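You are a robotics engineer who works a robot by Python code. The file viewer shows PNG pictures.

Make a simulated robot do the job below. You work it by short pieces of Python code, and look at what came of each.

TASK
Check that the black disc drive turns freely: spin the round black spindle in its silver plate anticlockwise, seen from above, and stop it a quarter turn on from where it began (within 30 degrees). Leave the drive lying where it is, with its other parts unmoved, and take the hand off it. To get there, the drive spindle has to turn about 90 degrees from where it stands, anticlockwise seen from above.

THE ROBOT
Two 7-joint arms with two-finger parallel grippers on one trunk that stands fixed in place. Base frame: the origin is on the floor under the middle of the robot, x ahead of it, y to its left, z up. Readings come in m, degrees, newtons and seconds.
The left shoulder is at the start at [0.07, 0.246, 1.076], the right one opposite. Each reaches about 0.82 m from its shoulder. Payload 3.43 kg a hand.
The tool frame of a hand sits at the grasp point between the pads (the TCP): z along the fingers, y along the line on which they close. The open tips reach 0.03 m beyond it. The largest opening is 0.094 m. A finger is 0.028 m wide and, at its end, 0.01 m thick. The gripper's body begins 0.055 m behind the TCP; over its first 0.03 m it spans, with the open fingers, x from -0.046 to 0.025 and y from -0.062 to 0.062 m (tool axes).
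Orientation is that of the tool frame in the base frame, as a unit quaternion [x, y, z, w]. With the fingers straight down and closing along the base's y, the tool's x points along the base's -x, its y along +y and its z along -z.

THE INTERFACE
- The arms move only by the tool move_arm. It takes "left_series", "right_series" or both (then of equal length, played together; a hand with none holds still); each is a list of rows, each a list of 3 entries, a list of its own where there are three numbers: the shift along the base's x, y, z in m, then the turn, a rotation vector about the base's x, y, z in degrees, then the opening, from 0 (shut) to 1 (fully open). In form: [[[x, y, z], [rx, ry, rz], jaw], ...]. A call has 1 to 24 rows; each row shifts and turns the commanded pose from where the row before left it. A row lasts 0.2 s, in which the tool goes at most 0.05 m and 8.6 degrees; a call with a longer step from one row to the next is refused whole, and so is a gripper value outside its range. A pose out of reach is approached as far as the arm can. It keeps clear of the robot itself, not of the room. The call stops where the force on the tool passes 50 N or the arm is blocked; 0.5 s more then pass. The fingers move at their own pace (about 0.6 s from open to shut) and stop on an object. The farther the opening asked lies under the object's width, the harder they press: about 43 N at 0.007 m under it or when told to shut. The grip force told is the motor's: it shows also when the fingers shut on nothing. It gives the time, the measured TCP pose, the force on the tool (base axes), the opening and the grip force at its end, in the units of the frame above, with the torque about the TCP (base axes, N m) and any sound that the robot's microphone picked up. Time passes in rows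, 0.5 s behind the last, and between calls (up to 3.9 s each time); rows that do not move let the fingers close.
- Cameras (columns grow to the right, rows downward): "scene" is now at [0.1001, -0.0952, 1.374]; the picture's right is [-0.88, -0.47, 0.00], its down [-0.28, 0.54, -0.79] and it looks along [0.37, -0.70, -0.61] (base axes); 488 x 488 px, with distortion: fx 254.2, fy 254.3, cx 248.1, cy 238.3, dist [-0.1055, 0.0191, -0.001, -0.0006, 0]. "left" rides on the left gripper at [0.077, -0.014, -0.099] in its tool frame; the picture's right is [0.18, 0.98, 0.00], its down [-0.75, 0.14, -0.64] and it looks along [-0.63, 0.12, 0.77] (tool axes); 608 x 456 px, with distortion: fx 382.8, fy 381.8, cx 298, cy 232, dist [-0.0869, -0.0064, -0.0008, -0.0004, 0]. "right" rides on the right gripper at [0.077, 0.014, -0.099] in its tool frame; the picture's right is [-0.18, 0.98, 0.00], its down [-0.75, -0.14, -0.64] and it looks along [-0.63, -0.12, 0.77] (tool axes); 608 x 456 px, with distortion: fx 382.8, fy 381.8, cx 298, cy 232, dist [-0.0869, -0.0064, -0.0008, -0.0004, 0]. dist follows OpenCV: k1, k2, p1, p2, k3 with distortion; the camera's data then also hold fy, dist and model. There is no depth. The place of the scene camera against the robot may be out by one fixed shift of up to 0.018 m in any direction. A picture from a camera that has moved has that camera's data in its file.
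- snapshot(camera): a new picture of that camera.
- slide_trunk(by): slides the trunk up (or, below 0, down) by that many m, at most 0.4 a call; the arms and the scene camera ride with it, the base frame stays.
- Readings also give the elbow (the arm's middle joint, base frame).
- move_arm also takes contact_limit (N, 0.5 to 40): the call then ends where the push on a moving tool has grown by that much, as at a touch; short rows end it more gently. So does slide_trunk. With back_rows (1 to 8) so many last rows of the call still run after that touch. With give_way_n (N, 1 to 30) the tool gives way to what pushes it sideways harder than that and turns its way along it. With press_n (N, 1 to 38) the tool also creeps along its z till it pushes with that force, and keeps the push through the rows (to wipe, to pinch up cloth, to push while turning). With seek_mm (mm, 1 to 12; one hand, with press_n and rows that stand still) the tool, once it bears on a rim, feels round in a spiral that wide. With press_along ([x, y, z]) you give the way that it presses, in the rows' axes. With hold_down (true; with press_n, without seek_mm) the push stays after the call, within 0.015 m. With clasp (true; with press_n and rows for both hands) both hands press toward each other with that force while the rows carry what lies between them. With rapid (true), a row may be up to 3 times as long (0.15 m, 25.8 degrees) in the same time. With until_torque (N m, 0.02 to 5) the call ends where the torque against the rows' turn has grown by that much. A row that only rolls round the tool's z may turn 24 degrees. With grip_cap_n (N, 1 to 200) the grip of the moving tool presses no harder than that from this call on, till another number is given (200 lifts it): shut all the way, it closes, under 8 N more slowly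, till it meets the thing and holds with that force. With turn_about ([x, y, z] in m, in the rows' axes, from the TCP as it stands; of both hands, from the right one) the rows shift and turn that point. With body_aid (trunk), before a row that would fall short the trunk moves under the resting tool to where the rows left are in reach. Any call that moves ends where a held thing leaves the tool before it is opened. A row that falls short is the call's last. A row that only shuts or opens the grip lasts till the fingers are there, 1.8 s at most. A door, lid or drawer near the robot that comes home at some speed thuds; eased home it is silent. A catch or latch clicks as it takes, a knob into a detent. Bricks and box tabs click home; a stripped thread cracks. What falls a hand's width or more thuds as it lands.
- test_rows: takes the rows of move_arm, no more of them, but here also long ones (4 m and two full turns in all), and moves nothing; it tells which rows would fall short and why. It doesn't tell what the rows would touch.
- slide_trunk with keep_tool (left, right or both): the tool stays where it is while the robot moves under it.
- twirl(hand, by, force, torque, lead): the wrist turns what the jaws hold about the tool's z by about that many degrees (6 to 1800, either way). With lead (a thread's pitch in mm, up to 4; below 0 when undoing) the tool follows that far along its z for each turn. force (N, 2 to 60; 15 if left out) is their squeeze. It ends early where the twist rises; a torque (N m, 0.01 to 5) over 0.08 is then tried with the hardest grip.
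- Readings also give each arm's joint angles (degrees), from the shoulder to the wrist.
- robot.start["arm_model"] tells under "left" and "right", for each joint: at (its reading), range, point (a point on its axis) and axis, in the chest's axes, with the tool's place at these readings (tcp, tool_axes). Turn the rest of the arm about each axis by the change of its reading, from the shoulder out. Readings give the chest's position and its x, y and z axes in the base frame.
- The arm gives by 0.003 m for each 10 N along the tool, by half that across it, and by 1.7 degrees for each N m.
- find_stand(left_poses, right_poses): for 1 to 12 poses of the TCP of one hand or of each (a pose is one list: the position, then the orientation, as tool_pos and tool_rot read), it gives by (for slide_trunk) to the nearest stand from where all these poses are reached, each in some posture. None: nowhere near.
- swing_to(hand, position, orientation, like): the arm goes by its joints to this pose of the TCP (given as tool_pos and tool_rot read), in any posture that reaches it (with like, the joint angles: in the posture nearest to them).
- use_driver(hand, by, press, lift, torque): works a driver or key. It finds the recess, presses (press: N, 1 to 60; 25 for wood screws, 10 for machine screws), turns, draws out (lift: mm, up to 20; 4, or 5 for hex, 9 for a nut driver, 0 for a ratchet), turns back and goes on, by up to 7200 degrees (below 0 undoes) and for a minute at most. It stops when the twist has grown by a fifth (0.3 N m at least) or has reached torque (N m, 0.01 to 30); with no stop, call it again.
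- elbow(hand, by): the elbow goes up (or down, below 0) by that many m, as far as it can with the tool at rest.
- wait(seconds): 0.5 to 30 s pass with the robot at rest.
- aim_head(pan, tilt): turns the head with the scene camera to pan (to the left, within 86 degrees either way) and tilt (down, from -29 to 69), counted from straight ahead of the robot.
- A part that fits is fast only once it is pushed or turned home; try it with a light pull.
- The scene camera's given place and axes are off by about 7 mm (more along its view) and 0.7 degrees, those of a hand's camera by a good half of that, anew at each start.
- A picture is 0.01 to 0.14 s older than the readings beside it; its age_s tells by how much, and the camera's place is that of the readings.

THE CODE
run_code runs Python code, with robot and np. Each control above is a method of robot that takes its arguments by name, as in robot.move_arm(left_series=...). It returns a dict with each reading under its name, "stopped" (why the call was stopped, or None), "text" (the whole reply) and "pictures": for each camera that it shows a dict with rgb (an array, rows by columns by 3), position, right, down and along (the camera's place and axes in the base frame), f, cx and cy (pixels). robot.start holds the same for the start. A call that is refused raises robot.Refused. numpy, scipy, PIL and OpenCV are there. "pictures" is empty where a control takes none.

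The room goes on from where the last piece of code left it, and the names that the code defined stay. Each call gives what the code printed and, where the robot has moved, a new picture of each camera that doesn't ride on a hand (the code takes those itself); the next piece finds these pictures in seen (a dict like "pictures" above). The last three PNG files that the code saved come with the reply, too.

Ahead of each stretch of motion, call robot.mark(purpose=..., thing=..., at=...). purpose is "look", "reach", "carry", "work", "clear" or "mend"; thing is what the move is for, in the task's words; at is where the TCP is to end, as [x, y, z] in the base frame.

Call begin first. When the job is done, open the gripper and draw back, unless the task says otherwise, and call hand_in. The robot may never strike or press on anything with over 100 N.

Request:
begin()

```text
The code runs in /workdir/runs/start0.
clock: 0.0
left_tool_pos: [0.4917, -0.0546, 1.049]
left_tool_rot: [-0.001, 1.0, 0.0, 0.0]
left_contact_force: [0.6, 0.3, 0.5]
left_moment: [0.0, 0.0, -0.04]
left_finger_gap: 0.0939
left_gripper_force: 0.1
left_joint angles: [144.8, -10.6, 42.1, 71.2, 10.3, -90.5, 71.5]
left_elbow: [0.2506, 0.1763, 1.2922]
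right_tool_pos: [0.1863, -0.5945, 0.9182]
right_tool_rot: [0.0, 1.0, 0.0, 0.0]
right_contact_force: [-0.2, 0.9, -0.4]
right_moment: [-0.01, 0.0, -0.02]
right_finger_gap: 0.0941
right_gripper_force: 0.0
right_joint angles: [152.0, 11.5, -75.1, 119.4, 48.4, -55.2, -83.6]
right_elbow: [0.2081, -0.3332, 1.318]
trunk travel left (down, up): [-0.656, 0.184]
chest position: [-0.0004, -0.0001, 1.0749]
chest axes: [[1.0, 0.0, -0.0001], [0.0, 1.0, 0.0002], [0.0001, -0.0002, 1.0]]
head pan, tilt: [-62.2, 37.6]
at 0 s; pictures: scene
```

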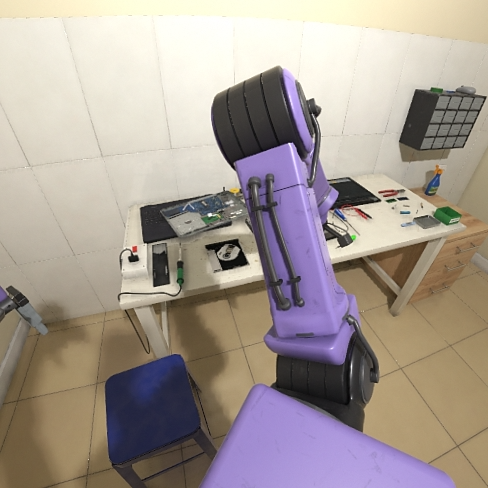

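```python
from PIL import Image
import cv2
print(robot.start.keys())
print(robot.start['arm_model'])
p=robot.start['pictures']['scene']
print({k:v for k,v in p.items() if k!='rgb'})
Image.fromarray(p['rgb']).crop((160,180,300,300)).resize((1120,960),Image.BICUBIC).save('s0.png')
r=robot.snapshot(camera='right')
print(r['text'])
pr=r['pictures']['right']
print({k:v for k,v in pr.items() if k!='rgb'})
Image.fromarray(pr['rgb']).resize((1216,912),Image.BICUBIC).save('r0.png')
```

```text
dict_keys(['stopped', 'text', 'clock', 'left_tool_pos', 'left_tool_rot', 'left_contact_force', 'left_moment', 'left_finger_gap', 'left_gripper_force', 'left_joint angles', 'left_elbow', 'right_tool_pos', 'right_tool_rot', 'right_contact_force', 'right_moment', 'right_finger_gap', 'right_gripper_force', 'right_joint angles', 'right_elbow', 'trunk travel left (down, up)', 'chest position', 'chest axes', 'head pan, tilt', 'pictures', 'arm_model'])
{'left': {'at': [144.76, -10.58, 42.06, 71.22, 10.29, -90.51, 71.49], 'range': [[-66.0, 170.0], [-23.0, 147.0], [-147.0, 147.0], [2.0, 144.0], [-164.0, 164.0], [-164.0, 164.0], [-172.0, 172.0]], 'point': [[0.0699, 0.1773, 0.0], [0.0699, 0.2465, 0.0], [0.1191, 0.2306, 0.0698], [0.25, 0.1739, 0.2168], [0.3346, 0.1019, 0.2185], [0.4914, -0.0533, 0.1635], [0.4915, -0.0534, 0.1085]], 'axis': [[0.0, -1.0, 0.0002], [-0.8168, 0.0001, 0.577], [-0.5672, 0.1835, -0.8029], [0.6259, 0.7297, -0.2754], [-0.6895, 0.6827, 0.242], [-0.8217, -0.2743, 0.4996], [-0.0011, 0.0011, 1.0]], 'slides': [False, False, False, False, False, False, False], 'tcp': [0.4916, -0.0536, -0.0265], 'tool_axes': [[-1.0, 0.0001, -0.0011], [0.0001, 1.0, -0.0011], [0.0011, -0.0011, -1.0]]}, 'right': {'at': [152.03, 11.5, -75.06, 119.36, 48.35, -55.18, -83.64], 'range': [[-66.0, 170.0], [-23.0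, 147.0], [-147.0, 147.0], [2.0, 144.0], [-164.0, 164.0], [-164.0, 164.0], [-172.0, 172.0]], 'point': [[0.0699, -0.1768, 0.0001], [0.0699, -0.246, 0.0001], [0.1098, -0.2633, 0.0753], [0.207, -0.3318, 0.2421], [0.2096, -0.4286, 0.1877], [0.1856, -0.5941, 0.0336], [0.1856, -0.5941, -0.0214]], 'axis': [[0.0, -1.0, 0.0002], [0.8832, -0.0001, -0.4689], [0.4595, -0.1991, 0.8656], [0.8775, 0.2525, -0.4078], [-0.1056, -0.7276, -0.6778], [-0.8605, -0.0965, -0.5003], [0.0002, -0.0007, -1.0]], 'slides': [False, False, False, False, False, False, False], 'tcp': [0.1856, -0.5942, -0.1564], 'tool_axes': [[-1.0, -0.0003, -0.0002], [-0.0003, 1.0, -0.0007], [0.0002, -0.0007, -1.0]]}}
{'position': array([ 0.1001, -0.0952,  1.374 ]), 'right': array([-0.8846, -0.4663,  0.    ]), 'down': array([-0.2848,  0.5404, -0.7917]), 'along': array([ 0.3692, -0.7004, -0.6108]), 'f': 254.2, 'cx': 248.1, 'cy': 238.3, 'fy': 254.3, 'dist': array([-0.1055,  0.0191, -0.001 , -0.0006,  0.    ]), 'model': 'radial', 'age_s': 0.032}
taken
{'position': array([ 0.1083, -0.5801,  1.018 ]), 'right': array([ 0.1839,  0.983 , -0.    ]), 'down': array([ 0.7534, -0.1411,  0.6421]), 'along': array([ 0.6313, -0.1181, -0.7666]), 'f': 382.8, 'cx': 298.0, 'cy': 232.0, 'fy': 381.8, 'dist': array([-0.0869, -0.0064, -0.0008, -0.0004,  0.    ]), 'model': 'radial', 'age_s': 0.043}
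at 0 s; pictures: s0.png, r0.png
```

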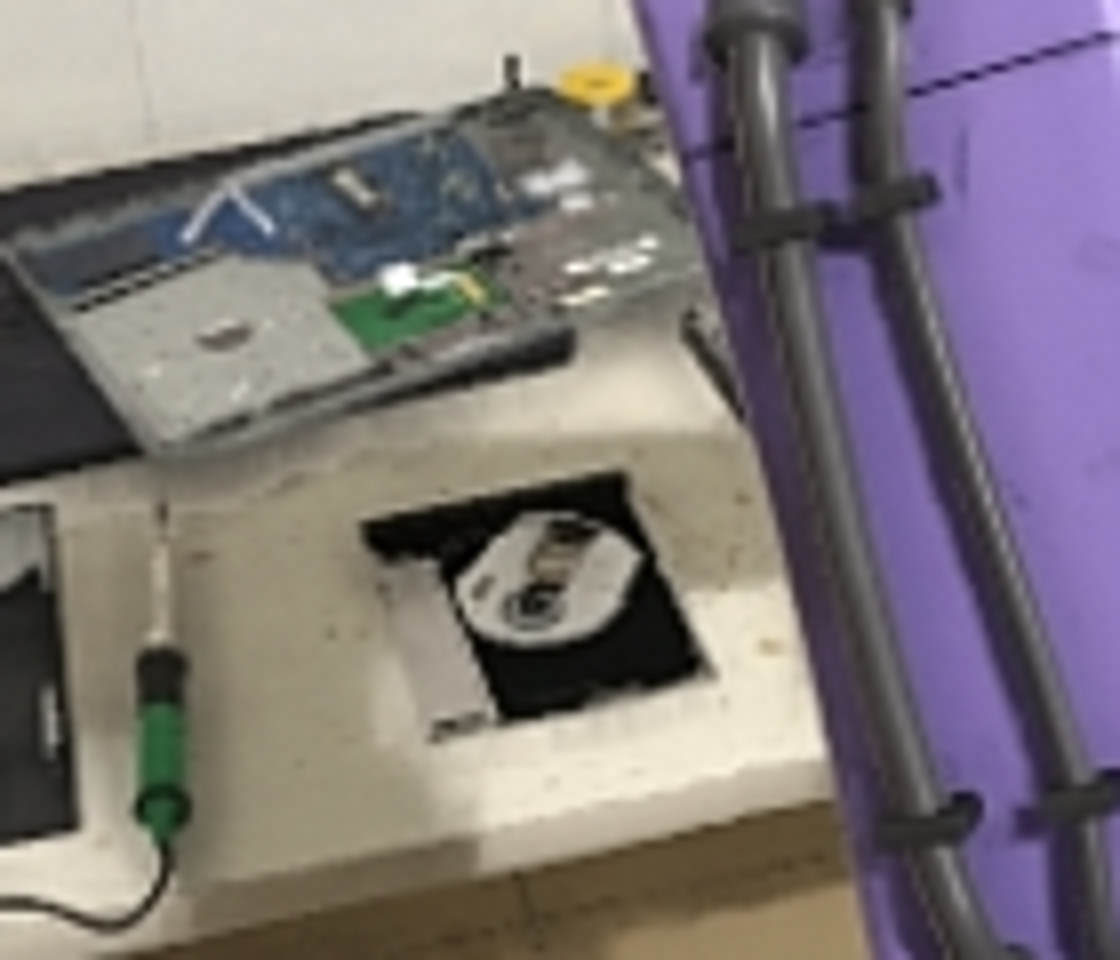

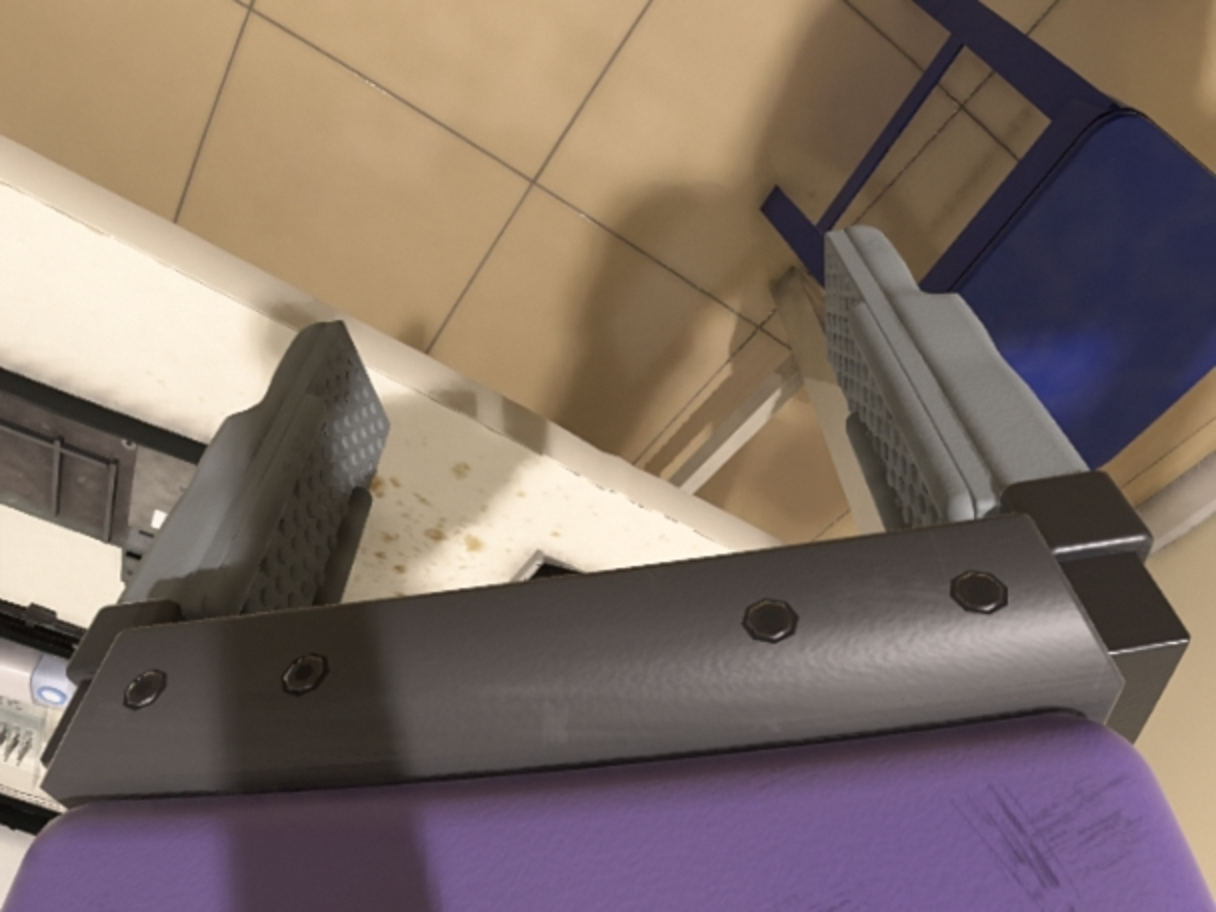

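```python
from scipy.spatial.transform import Rotation as R
def K(p): return np.array([[p['f'],0,p['cx']],[0,p['fy'],p['cy']],[0,0,1.]])
def ray(p,u,v):
    q=cv2.undistortPointsIter(np.array([[[u,v]]],float),K(p),np.array(p['dist']),None,None,(3,100,1e-9))[0,0]
    d=q[0]*p['right']+q[1]*p['down']+p['along']
    return np.array(p['position']),d/np.linalg.norm(d)
def onz(p,u,v,z):
    o,d=ray(p,u,v); return o+d*(z-o[2])/d[2]
def proj(p,X):
    X=np.atleast_2d(X)-p['position']
    c=np.stack([X@p['right'],X@p['down'],X@p['along']],1)
    return cv2.projectPoints(c,np.zeros(3),np.zeros(3),K(p),np.array(p['dist']))[0][:,0]
def tri(rays):
    A=np.zeros((3,3));b=np.zeros(3)
    for o,d in rays:
        M=np.eye(3)-np.outer(d,d);A+=M;b+=M@o
    X=np.linalg.solve(A,b)
    return X,[np.linalg.norm(np.cross(X-o,d)) for o,d in rays]
ps0=p; pr0=pr
def sc(u,v): return 160+u/8-.5,180+v/8-.5
print(tri([ray(ps0,*sc(718,678)),ray(pr0,269.5,275.5)]))
for z in (0.72,0.75,0.78,0.8):
    print(z,[onz(ps0,*sc(*uv),z).round(3) for uv in [(535,603),(718,678),(430,742),(362,522),(625,474)]])
    print('  edge',onz(ps0,*sc(480,842),z).round(3),onz(ps0,*sc(820,760),z).round(3),onz(pr0,0,92,z).round(3),onz(pr0,300,240,z).round(3))
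```

```text
(array([ 0.39389604, -0.66748464,  0.74979954]), [np.float64(0.010660368736980137), np.float64(0.010660368736980225)])
0.72 [array([ 0.521, -0.712,  0.72 ]), array([ 0.418, -0.707,  0.72 ]), array([ 0.513, -0.609,  0.72 ]), array([ 0.632, -0.724,  0.72 ]), array([ 0.533, -0.822,  0.72 ])]
  edge [ 0.461 -0.57   0.72 ] [ 0.353 -0.681  0.72 ] [ 0.16 -0.84  0.72] [ 0.365 -0.626  0.72 ]
0.75 [array([ 0.502, -0.684,  0.75 ]), array([ 0.403, -0.679,  0.75 ]), array([ 0.494, -0.586,  0.75 ]), array([ 0.608, -0.695,  0.75 ]), array([ 0.513, -0.789,  0.75 ])]
  edge [ 0.444 -0.548  0.75 ] [ 0.341 -0.655  0.75 ] [ 0.155 -0.814  0.75 ] [ 0.339 -0.621  0.75 ]
0.78 [array([ 0.482, -0.656,  0.78 ]), array([ 0.389, -0.651,  0.78 ]), array([ 0.475, -0.562,  0.78 ]), array([ 0.583, -0.667,  0.78 ]), array([ 0.493, -0.755,  0.78 ])]
  edge [ 0.428 -0.526  0.78 ] [ 0.33  -0.628  0.78 ] [ 0.149 -0.788  0.78 ] [ 0.313 -0.617  0.78 ]
0.8 [array([ 0.469, -0.637,  0.8  ]), array([ 0.379, -0.632,  0.8  ]), array([ 0.463, -0.547,  0.8  ]), array([ 0.567, -0.647,  0.8  ]), array([ 0.48 , -0.733,  0.8  ])]
  edge [ 0.417 -0.512  0.8  ] [ 0.322 -0.61   0.8  ] [ 0.146 -0.771  0.8  ] [ 0.296 -0.614  0.8  ]
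at 0 s; pictures: none, as the robot has not moved
```

```python
R0=R.from_quat([0,1,0,0])
def pose(yaw): return R.from_euler('z',yaw,degrees=True)*R0
state={'pos':np.array(robot.start['right_tool_pos']),'rot':R.from_quat(robot.start['right_tool_rot']),'jaw':1.0}
def rows_to(pos,rot,jaw,n,ease=True):
    d=np.array(pos)-state['pos']; rv=(rot*state['rot'].inv()).as_rotvec(degrees=True)
    t=np.linspace(0,1,n+1); s=(0.5*t+0.5*(3*t**2-2*t**3)) if ease else t
    return [[(d*(s[i+1]-s[i])).tolist(),(rv*(s[i+1]-s[i])).tolist(),float(state['jaw']+(jaw-state['jaw'])*s[i+1])] for i in range(n)]
def go(pos,rot,jaw,n,**kw):
    r=robot.move_arm(right_series=rows_to(pos,rot,jaw,n),**kw)
    state.update(pos=np.array(pos,float),rot=rot,jaw=jaw)
    print(r['text']); return r
def snap(name,cam='right',s=2):
    q=robot.snapshot(camera=cam)['pictures'][cam]
    im=Image.fromarray(q['rgb']); im.resize((im.width*s,im.height*s),Image.BICUBIC).save(name); return q
T=[0.47,-0.67,0.89]
rows=rows_to(T,pose(-20),0.7,10)
print(robot.test_rows(right_series=rows+[[[0.025,-0.005,-0.095],[0,0,-25],0.5],[[0,0,0],[0,0,90],0.5]])['text'])
robot.mark(purpose='reach',thing='drive spindle',at=T)
r=go(T,pose(-20),0.7,10)
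pr1=snap('r1.png')
```

```text
every row is in reach
clock: 2.8
left_tool_pos: [0.4918, -0.0548, 1.0489]
left_tool_rot: [-0.001, 1.0, 0.0, 0.0]
left_contact_force: [0.7, -0.9, -0.6]
left_moment: [0.0, -0.02, 0.0]
left_finger_gap: 0.0939
left_gripper_force: 0.0
left_joint angles: [144.7, -10.6, 42.0, 71.2, 10.3, -90.5, 71.5]
left_elbow: [0.2498, 0.1738, 1.2927]
right_tool_pos: [0.468, -0.6704, 0.8906]
right_tool_rot: [0.173, 0.985, -0.001, 0.0]
right_contact_force: [0.5, 0.5, 0.1]
right_moment: [-0.02, 0.02, 0.01]
right_finger_gap: 0.0658
right_gripper_force: 0.1
right_joint angles: [118.2, 26.9, -49.8, 54.7, 58.3, -82.0, -17.5]
right_elbow: [0.2963, -0.3968, 1.1747]
right joints allow a turn about the tool's z of: [190.0, -190.0]
trunk travel left (down, up): [-0.656, 0.184]
chest position: [-0.0004, -0.0001, 1.0752]
chest axes: [[1.0, 0.0, -0.0001], [0.0, 1.0, 0.0001], [0.0001, -0.0001, 1.0]]
head pan, tilt: [-62.2, 37.6]
at 3 s; pictures: scene, r1.png
```

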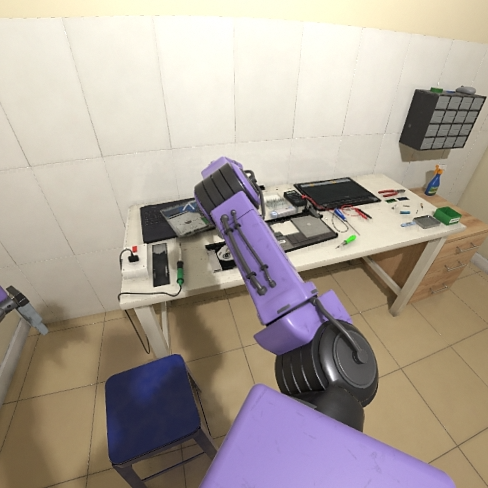

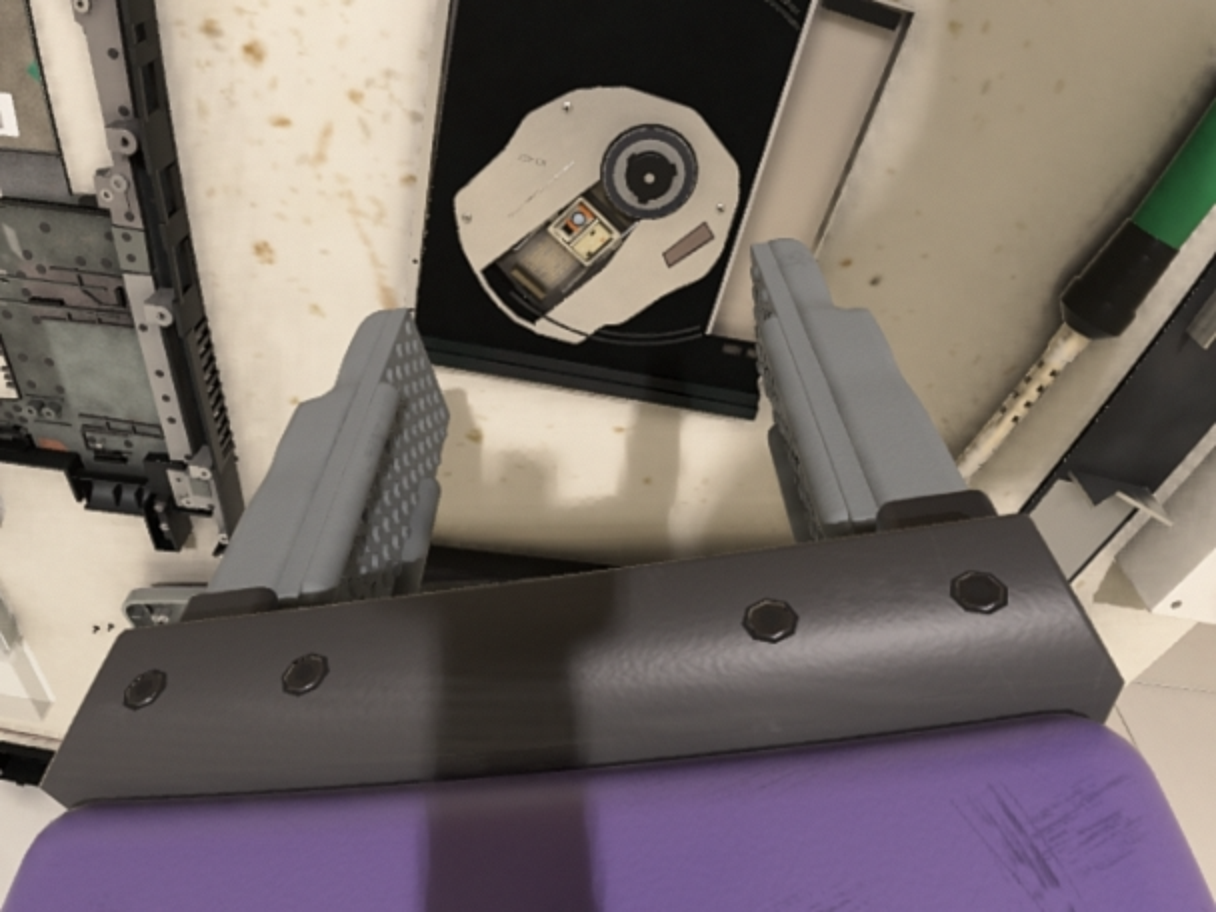

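```python
def crop(q,box,s,name,gam=1.0):
    a=(255*(q['rgb']/255.)**gam).astype(np.uint8)
    im=Image.fromarray(a).crop(box); im.resize((im.width*s,im.height*s),Image.BICUBIC).save(name)
crop(pr1,(280,45,370,135),11,'c1.png',0.6)
print({k:v for k,v in pr1.items() if k!='rgb'})
print(tri([ray(ps0,*sc(535,603)),ray(pr1,324,88.5)]))
for z in (0.75,0.76,0.77,0.78):
    print(z,onz(pr1,324,88.5,z).round(4),np.linalg.norm(onz(pr1,300,86,z)-onz(pr1,348.5,86,z)),np.linalg.norm(onz(pr1,208,181,z)-onz(pr1,377,209,z)))
```

```text
{'position': array([ 0.4008, -0.6311,  0.9894]), 'right': array([ 0.5078,  0.8615, -0.002 ]), 'down': array([ 0.6616, -0.3884,  0.6414]), 'along': array([ 0.5517, -0.3271, -0.7672]), 'f': 382.8, 'cx': 298.0, 'cy': 232.0, 'fy': 381.8, 'dist': array([-0.0869, -0.0064, -0.0008, -0.0004,  0.    ]), 'model': 'radial', 'age_s': 0.021}
(array([ 0.47475986, -0.65391534,  0.78257431]), [np.float64(0.005533799670285897), np.float64(0.005533799670285863)])
0.75 [ 0.4801 -0.6595  0.75  ] 0.030285032736194005 0.1304432668957966
0.76 [ 0.4768 -0.6583  0.76  ] 0.029019993774782392 0.12499450888009918
0.77 [ 0.4735 -0.6571  0.77  ] 0.027754954813370817 0.11954575086440172
0.78 [ 0.4701 -0.6559  0.78  ] 0.026489915851959145 0.11409699284870425
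at 3 s; pictures: c1.png
```

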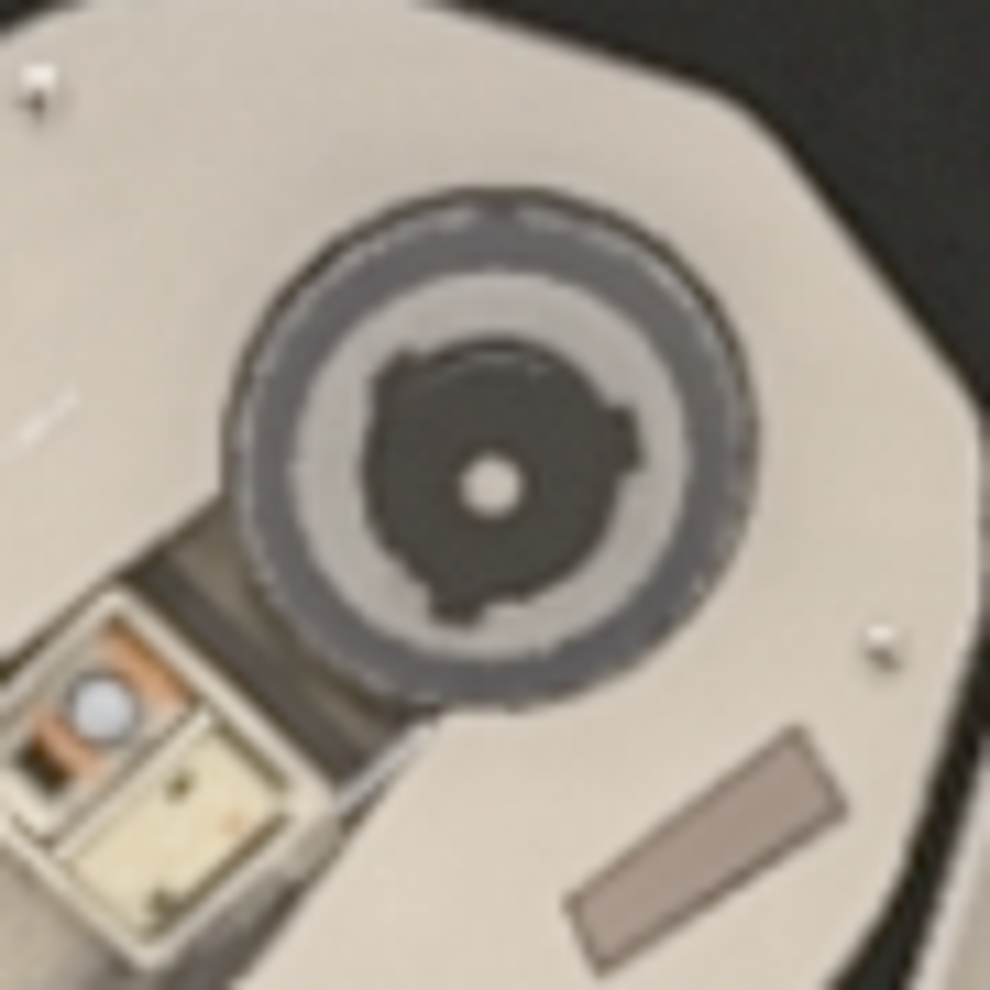

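```python
def c1(u,v): return 280+u/11-.5,45+v/11-.5
z=0.765
c=onz(pr1,*c1(492,487),z); print(c)
tabs=[onz(pr1,*c1(*uv),z) for uv in [(640,437),(455,625),(388,365)]]
m=np.mean(tabs,0); print(m)
for t in tabs: print(np.degrees(np.arctan2(*(t-m)[[1,0]])),np.linalg.norm(t-m))
t=onz(pr1,*c1(100,710),z); print('lens',np.degrees(np.arctan2(*(t-m)[[1,0]])),np.linalg.norm(t-m))
t=onz(pr1,*c1(150,780),z); print('sled',np.degrees(np.arctan2(*(t-m)[[1,0]])),np.linalg.norm(t-m))
```

```text
[ 0.47531676 -0.65768492  0.765     ]
[ 0.4749106  -0.65732162  0.765     ]
75.66842150838283 0.007958135137250782
-43.05782633440365 0.008375941565016313
-166.16765355879295 0.008331527709990818
lens -88.89828497359909 0.024915319956630228
sled -77.69321668219972 0.025213253658699388
at 3 s; pictures: none, as the robot has not moved
```

```python
T=[0.476,-0.657,0.832]
robot.mark(purpose='reach',thing='drive spindle',at=T)
r=go(T,pose(-45),0.38,5)
pr2=snap('r2.png')
print({k:v for k,v in pr2.items() if k!='rgb'})
```

```text
clock: 4.5
left_tool_pos: [0.4918, -0.0548, 1.0489]
left_tool_rot: [-0.001, 1.0, 0.0, 0.0]
left_contact_force: [-0.3, -0.7, 0.4]
left_moment: [0.0, 0.01, 0.01]
left_finger_gap: 0.0939
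left_gripper_force: 0.2
left_joint angles: [144.7, -10.6, 42.0, 71.2, 10.3, -90.5, 71.5]
left_elbow: [0.2498, 0.1738, 1.2927]
right_tool_pos: [0.4788, -0.6572, 0.832]
right_tool_rot: [0.384, 0.923, 0.0, -0.001]
right_contact_force: [0.3, -0.9, -0.2]
right_moment: [-0.03, -0.03, -0.02]
right_finger_gap: 0.0358
right_gripper_force: 0.1
right_joint angles: [110.8, 26.1, -47.1, 54.9, 61.2, -76.2, 5.4]
right_elbow: [0.3102, -0.3928, 1.1452]
right joints allow a turn about the tool's z of: [170.0, -210.0]
trunk travel left (down, up): [-0.656, 0.184]
chest position: [-0.0003, -0.0001, 1.0752]
chest axes: [[1.0, 0.0, -0.0001], [0.0, 1.0, 0.0002], [0.0001, -0.0002, 1.0]]
head pan, tilt: [-62.2, 37.6]
{'position': array([ 0.4331, -0.5923,  0.932 ]), 'right': array([ 0.8262,  0.5633, -0.0013]), 'down': array([ 0.4336, -0.6347,  0.6397]), 'along': array([ 0.3596, -0.5291, -0.7686]), 'f': 382.8, 'cx': 298.0, 'cy': 232.0, 'fy': 381.8, 'dist': array([-0.0869, -0.0064, -0.0008, -0.0004,  0.    ]), 'model': 'radial', 'age_s': 0.028}
at 4 s; pictures: scene, r2.png
```

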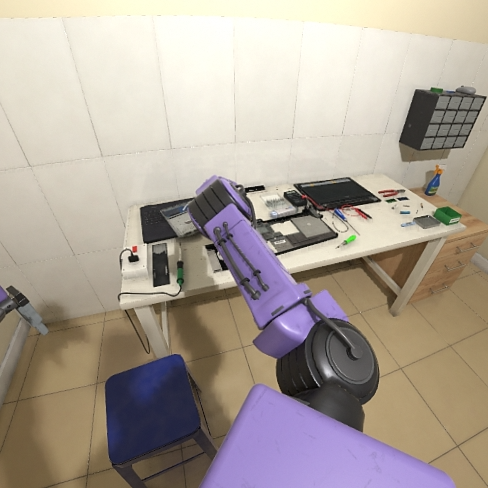

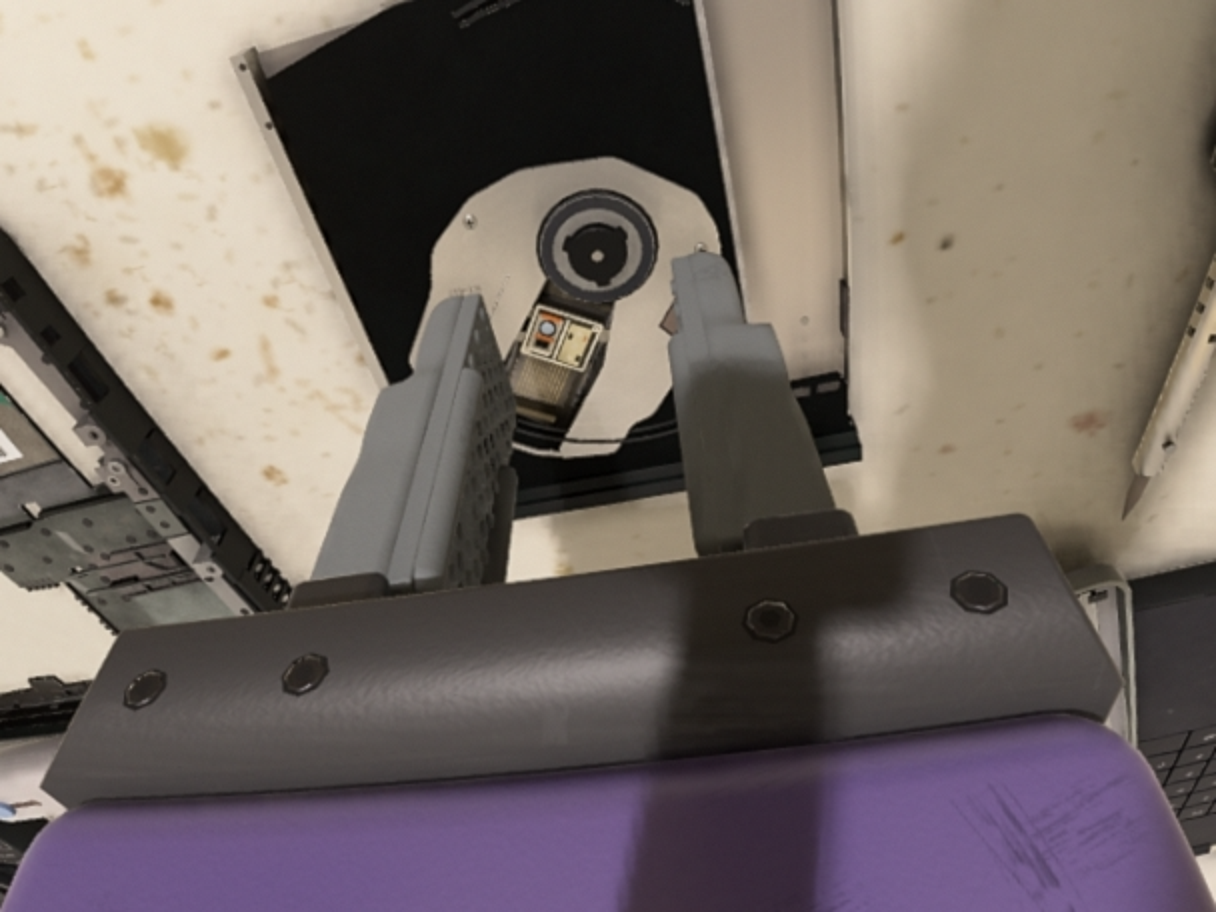

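```python
qs=[robot.snapshot(camera='right') for i in range(6)]
print(qs[0].keys())
qs=[q['pictures']['right'] for q in qs]
for q in qs: print(q['position'],q['along'])
pr2b=dict(qs[-1]); pr2b['rgb']=np.mean([q['rgb'] for q in qs],0).astype(np.uint8)
crop(pr2b,(254,85,344,175),11,'c2.png',0.6)
crop(pr2b,(200,70,400,250),6,'c2w.png',0.7)
crop(pr1,(200,20,400,200),6,'c1w.png',0.7)
```

```text
dict_keys(['stopped', 'text', 'taken', 'pictures'])
[ 0.4331 -0.5923  0.932 ] [ 0.3596 -0.5291 -0.7686]
[ 0.4331 -0.5923  0.932 ] [ 0.3596 -0.5291 -0.7686]
[ 0.4331 -0.5923  0.932 ] [ 0.3596 -0.5291 -0.7686]
[ 0.4331 -0.5923  0.932 ] [ 0.3596 -0.5291 -0.7686]
[ 0.4331 -0.5923  0.932 ] [ 0.3596 -0.5291 -0.7686]
[ 0.4331 -0.5923  0.932 ] [ 0.3596 -0.5291 -0.7686]
at 4 s; pictures: c2.png, c2w.png, c1w.png
```

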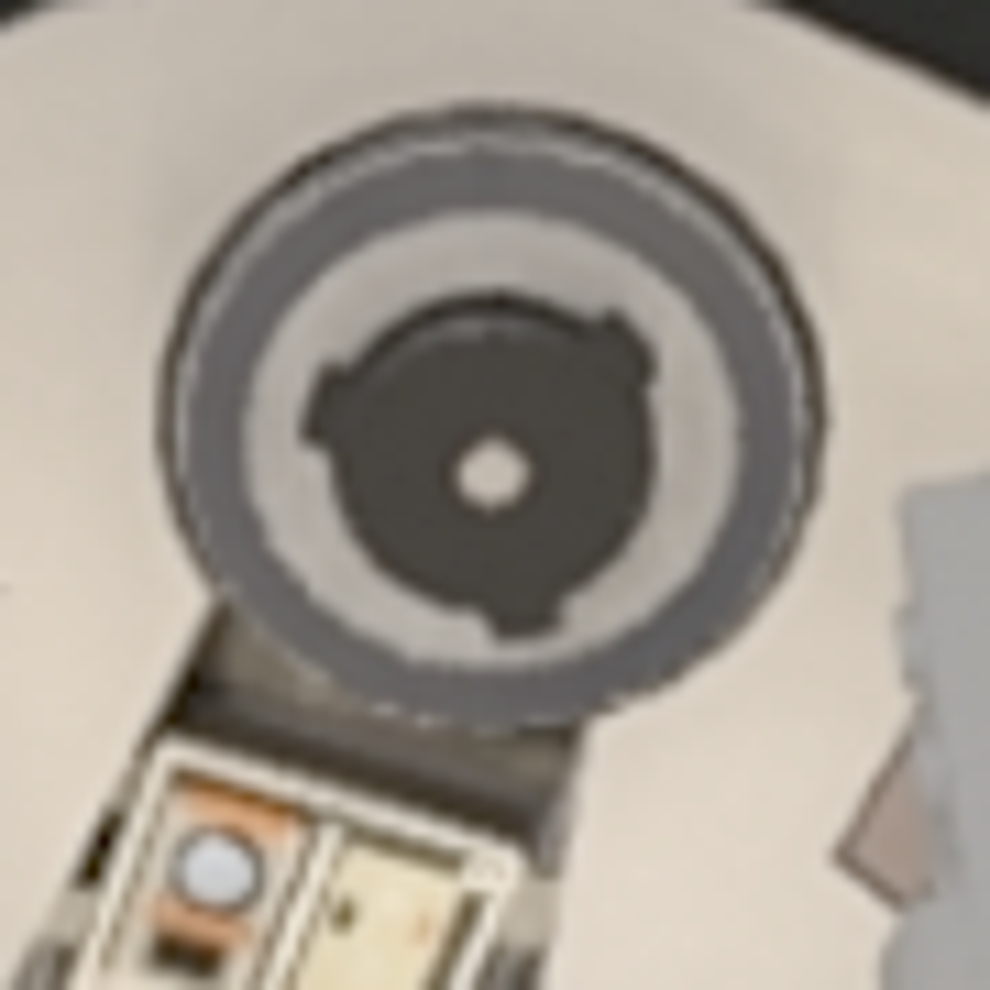

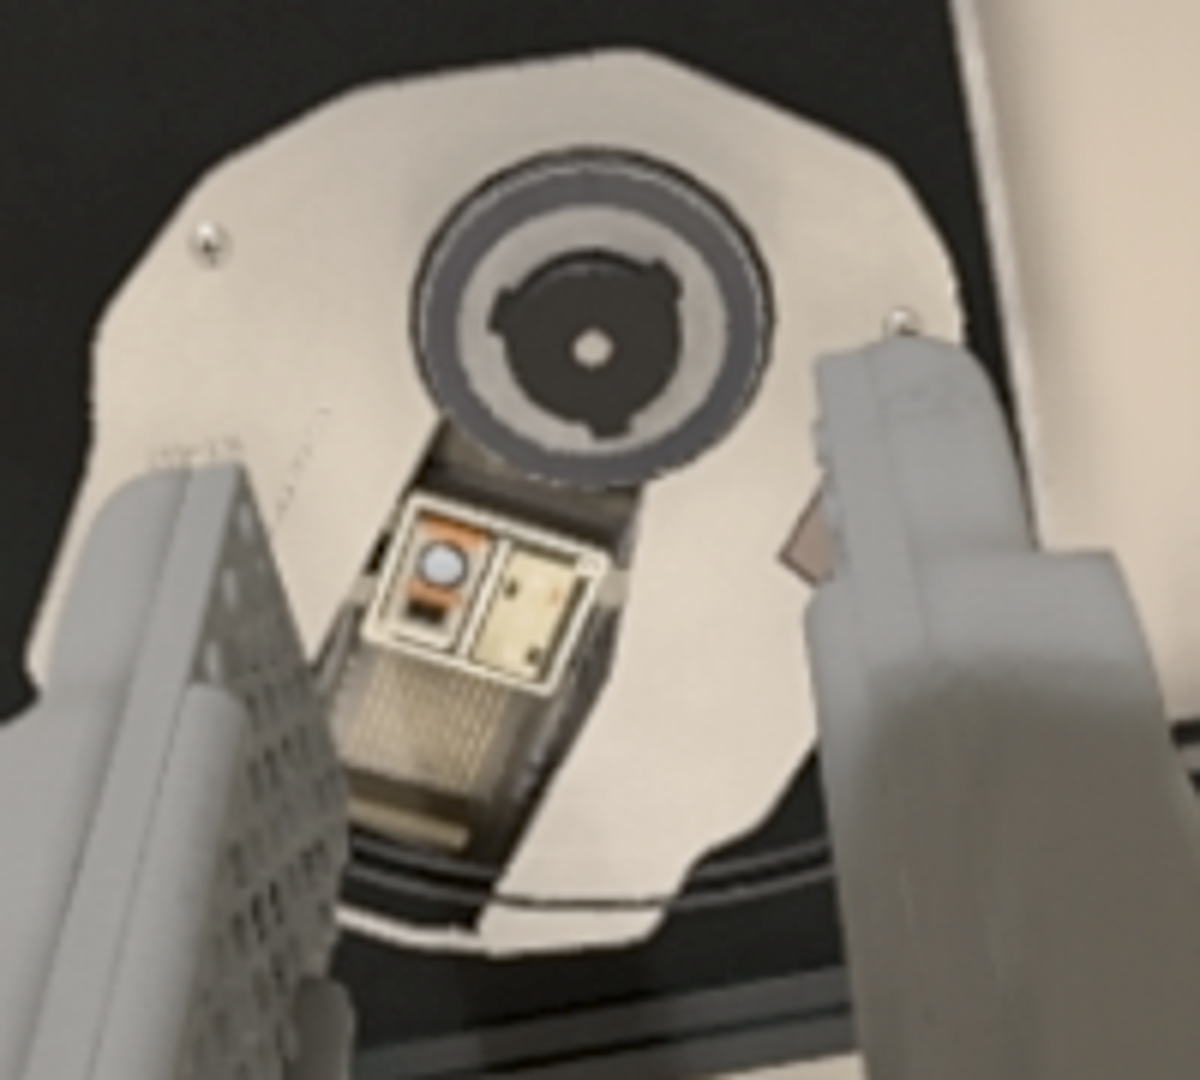

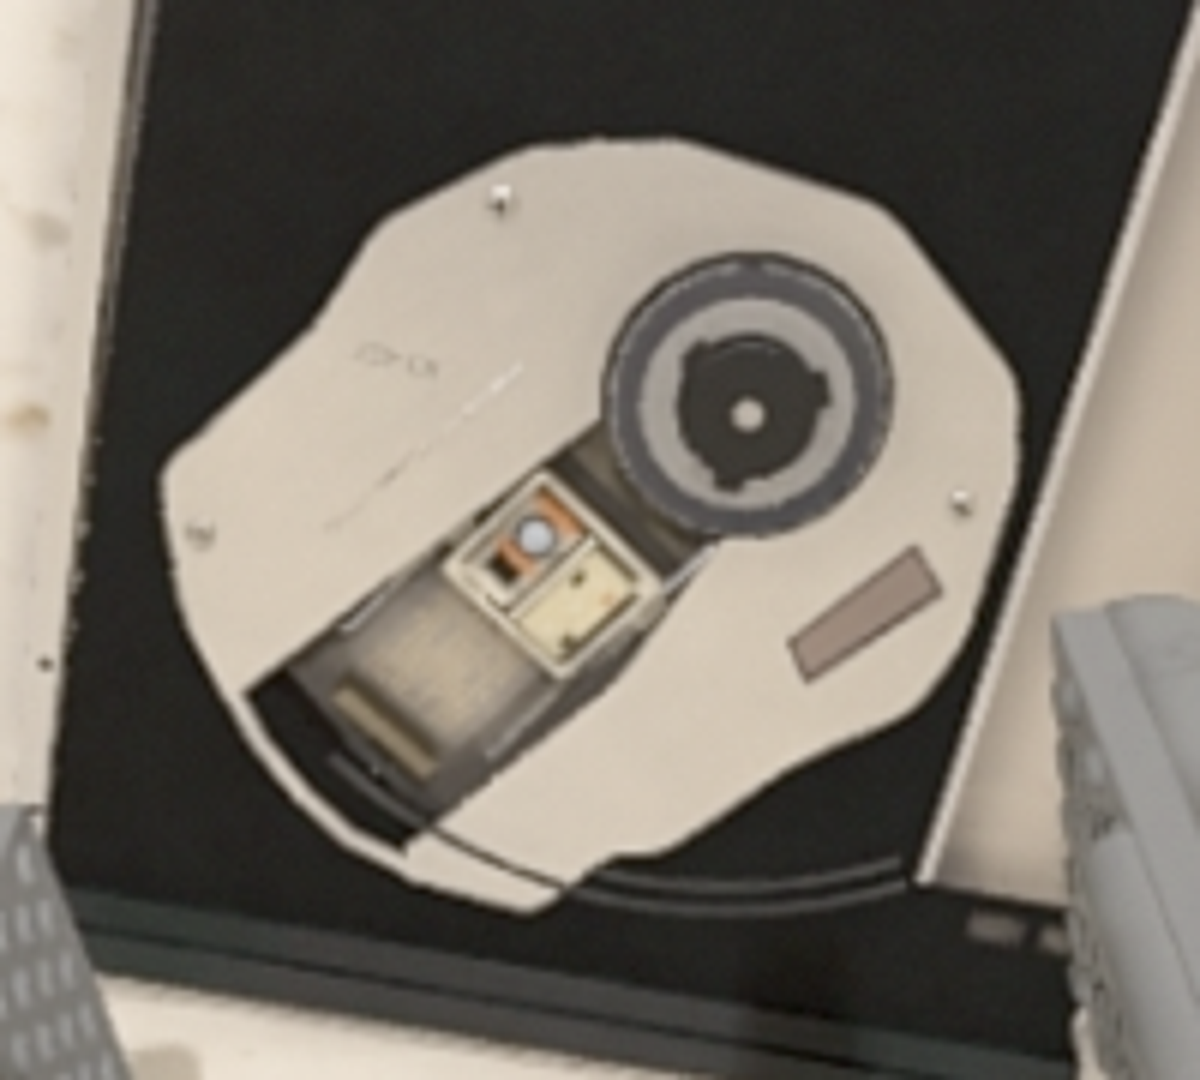

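```python
def c2(u,v): return 254+u/11-.5,85+v/11-.5
def w1(u,v): return 200+u/6-.5,20+v/6-.5
def w2(u,v): return 200+u/6-.5,70+v/6-.5
def f2(u,v): return u/2-.5,v/2-.5
pairs={'hub':(c1(492,487),c2(493,473)),'ring':(c1(492,466),c2(492,440)),'lens':(c1(102,709),c2(216,869)),
'screwL':(w1(499,200),w2(208,243)),'screwR':(w1(961,505),w2(901,328)),'label':(w1(787,642),w2(779,555)),'dot':(c1(180,785),c2(344,912)),'dot2':(w1(568,641),w2(534,657)),
'slot':(w1(404,850),w2(477,931)),'notch':(c1(222,490),c2(220,597)),
'stain':(f2(263,251),f2(274,474)),'stain2':(f2(875,281),f2(946,242)),'stain3':(f2(252,50),f2(108,182)),'stain4':(f2(839,262),f2(897,237))}
for k,(a,b) in pairs.items():
    X,e=tri([ray(pr1,*a),ray(pr2,*b)]); print(k,X.round(4),np.round(e[0],4))
# fingertips
Rt=R.from_quat(r['right_tool_rot']); Pt=np.array(r['right_tool_pos'])
print('cam in tool',Rt.inv().apply(pr2['position']-Pt))
for g in (0.0941,0.0658,0.0358):
  for sy in (-1,1):
    print(g,sy,[(2*proj(pr2,Pt+Rt.apply([x,sy*g/2,0.03]))[0]+1).round(0) for x in (0.014,0.007,0,-0.007,-0.014)])
crop(pr0,(130,90,490,290),4,'f0.png',0.8)
crop(pr1,(130,90,490,290),4,'f1.png',0.8)
crop(pr2b,(130,90,490,290),4,'f2.png',0.8)
```

```text
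hub [ 0.4786 -0.6589  0.7545] 0.0002
ring [ 0.4784 -0.6586  0.7518] 0.0003
lens [ 0.4803 -0.6855  0.7498] 0.0002
screwL [ 0.4482 -0.6701  0.7511] 0.0002
screwR [ 0.4999 -0.6443  0.7503] 0.0002
label [ 0.505  -0.6679  0.7492] 0.0002
dot [ 0.4867 -0.684   0.7497] 0.0001
dot2 [ 0.4922 -0.6885  0.7507] 0.0001
slot [ 0.5049 -0.7186  0.751 ] 0.0
notch [ 0.4725 -0.6727  0.7504] 0.0001
stain [ 0.4359 -0.7882  0.7407] 0.0002
stain2 [ 0.5586 -0.6075  0.7365] 0.0
stain3 [ 0.3796 -0.7169  0.7657] 0.0165
stain4 [ 0.5521 -0.6158  0.7251] 0.0007
cam in tool [ 0.0784324   0.01325662 -0.09986551]
0.0941 -1 [array([353., 331.]), array([366., 361.]), array([378., 389.]), array([390., 416.]), array([402., 442.])]
0.0941 1 [array([846., 248.]), array([845., 283.]), array([845., 315.]), array([844., 346.]), array([844., 375.])]
0.0658 -1 [array([422., 319.]), array([433., 349.]), array([444., 378.]), array([454., 406.]), array([464., 432.])]
0.0658 1 [array([768., 260.]), array([770., 294.]), array([771., 327.]), array([773., 357.]), array([774., 386.])]
0.0358 -1 [array([497., 305.]), array([507., 337.]), array([516., 367.]), array([524., 395.]), array([532., 422.])]
0.0358 1 [array([686., 273.]), array([690., 307.]), array([694., 338.]), array([698., 368.]), array([701., 397.])]
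at 4 s; pictures: f0.png, f1.png, f2.png
```

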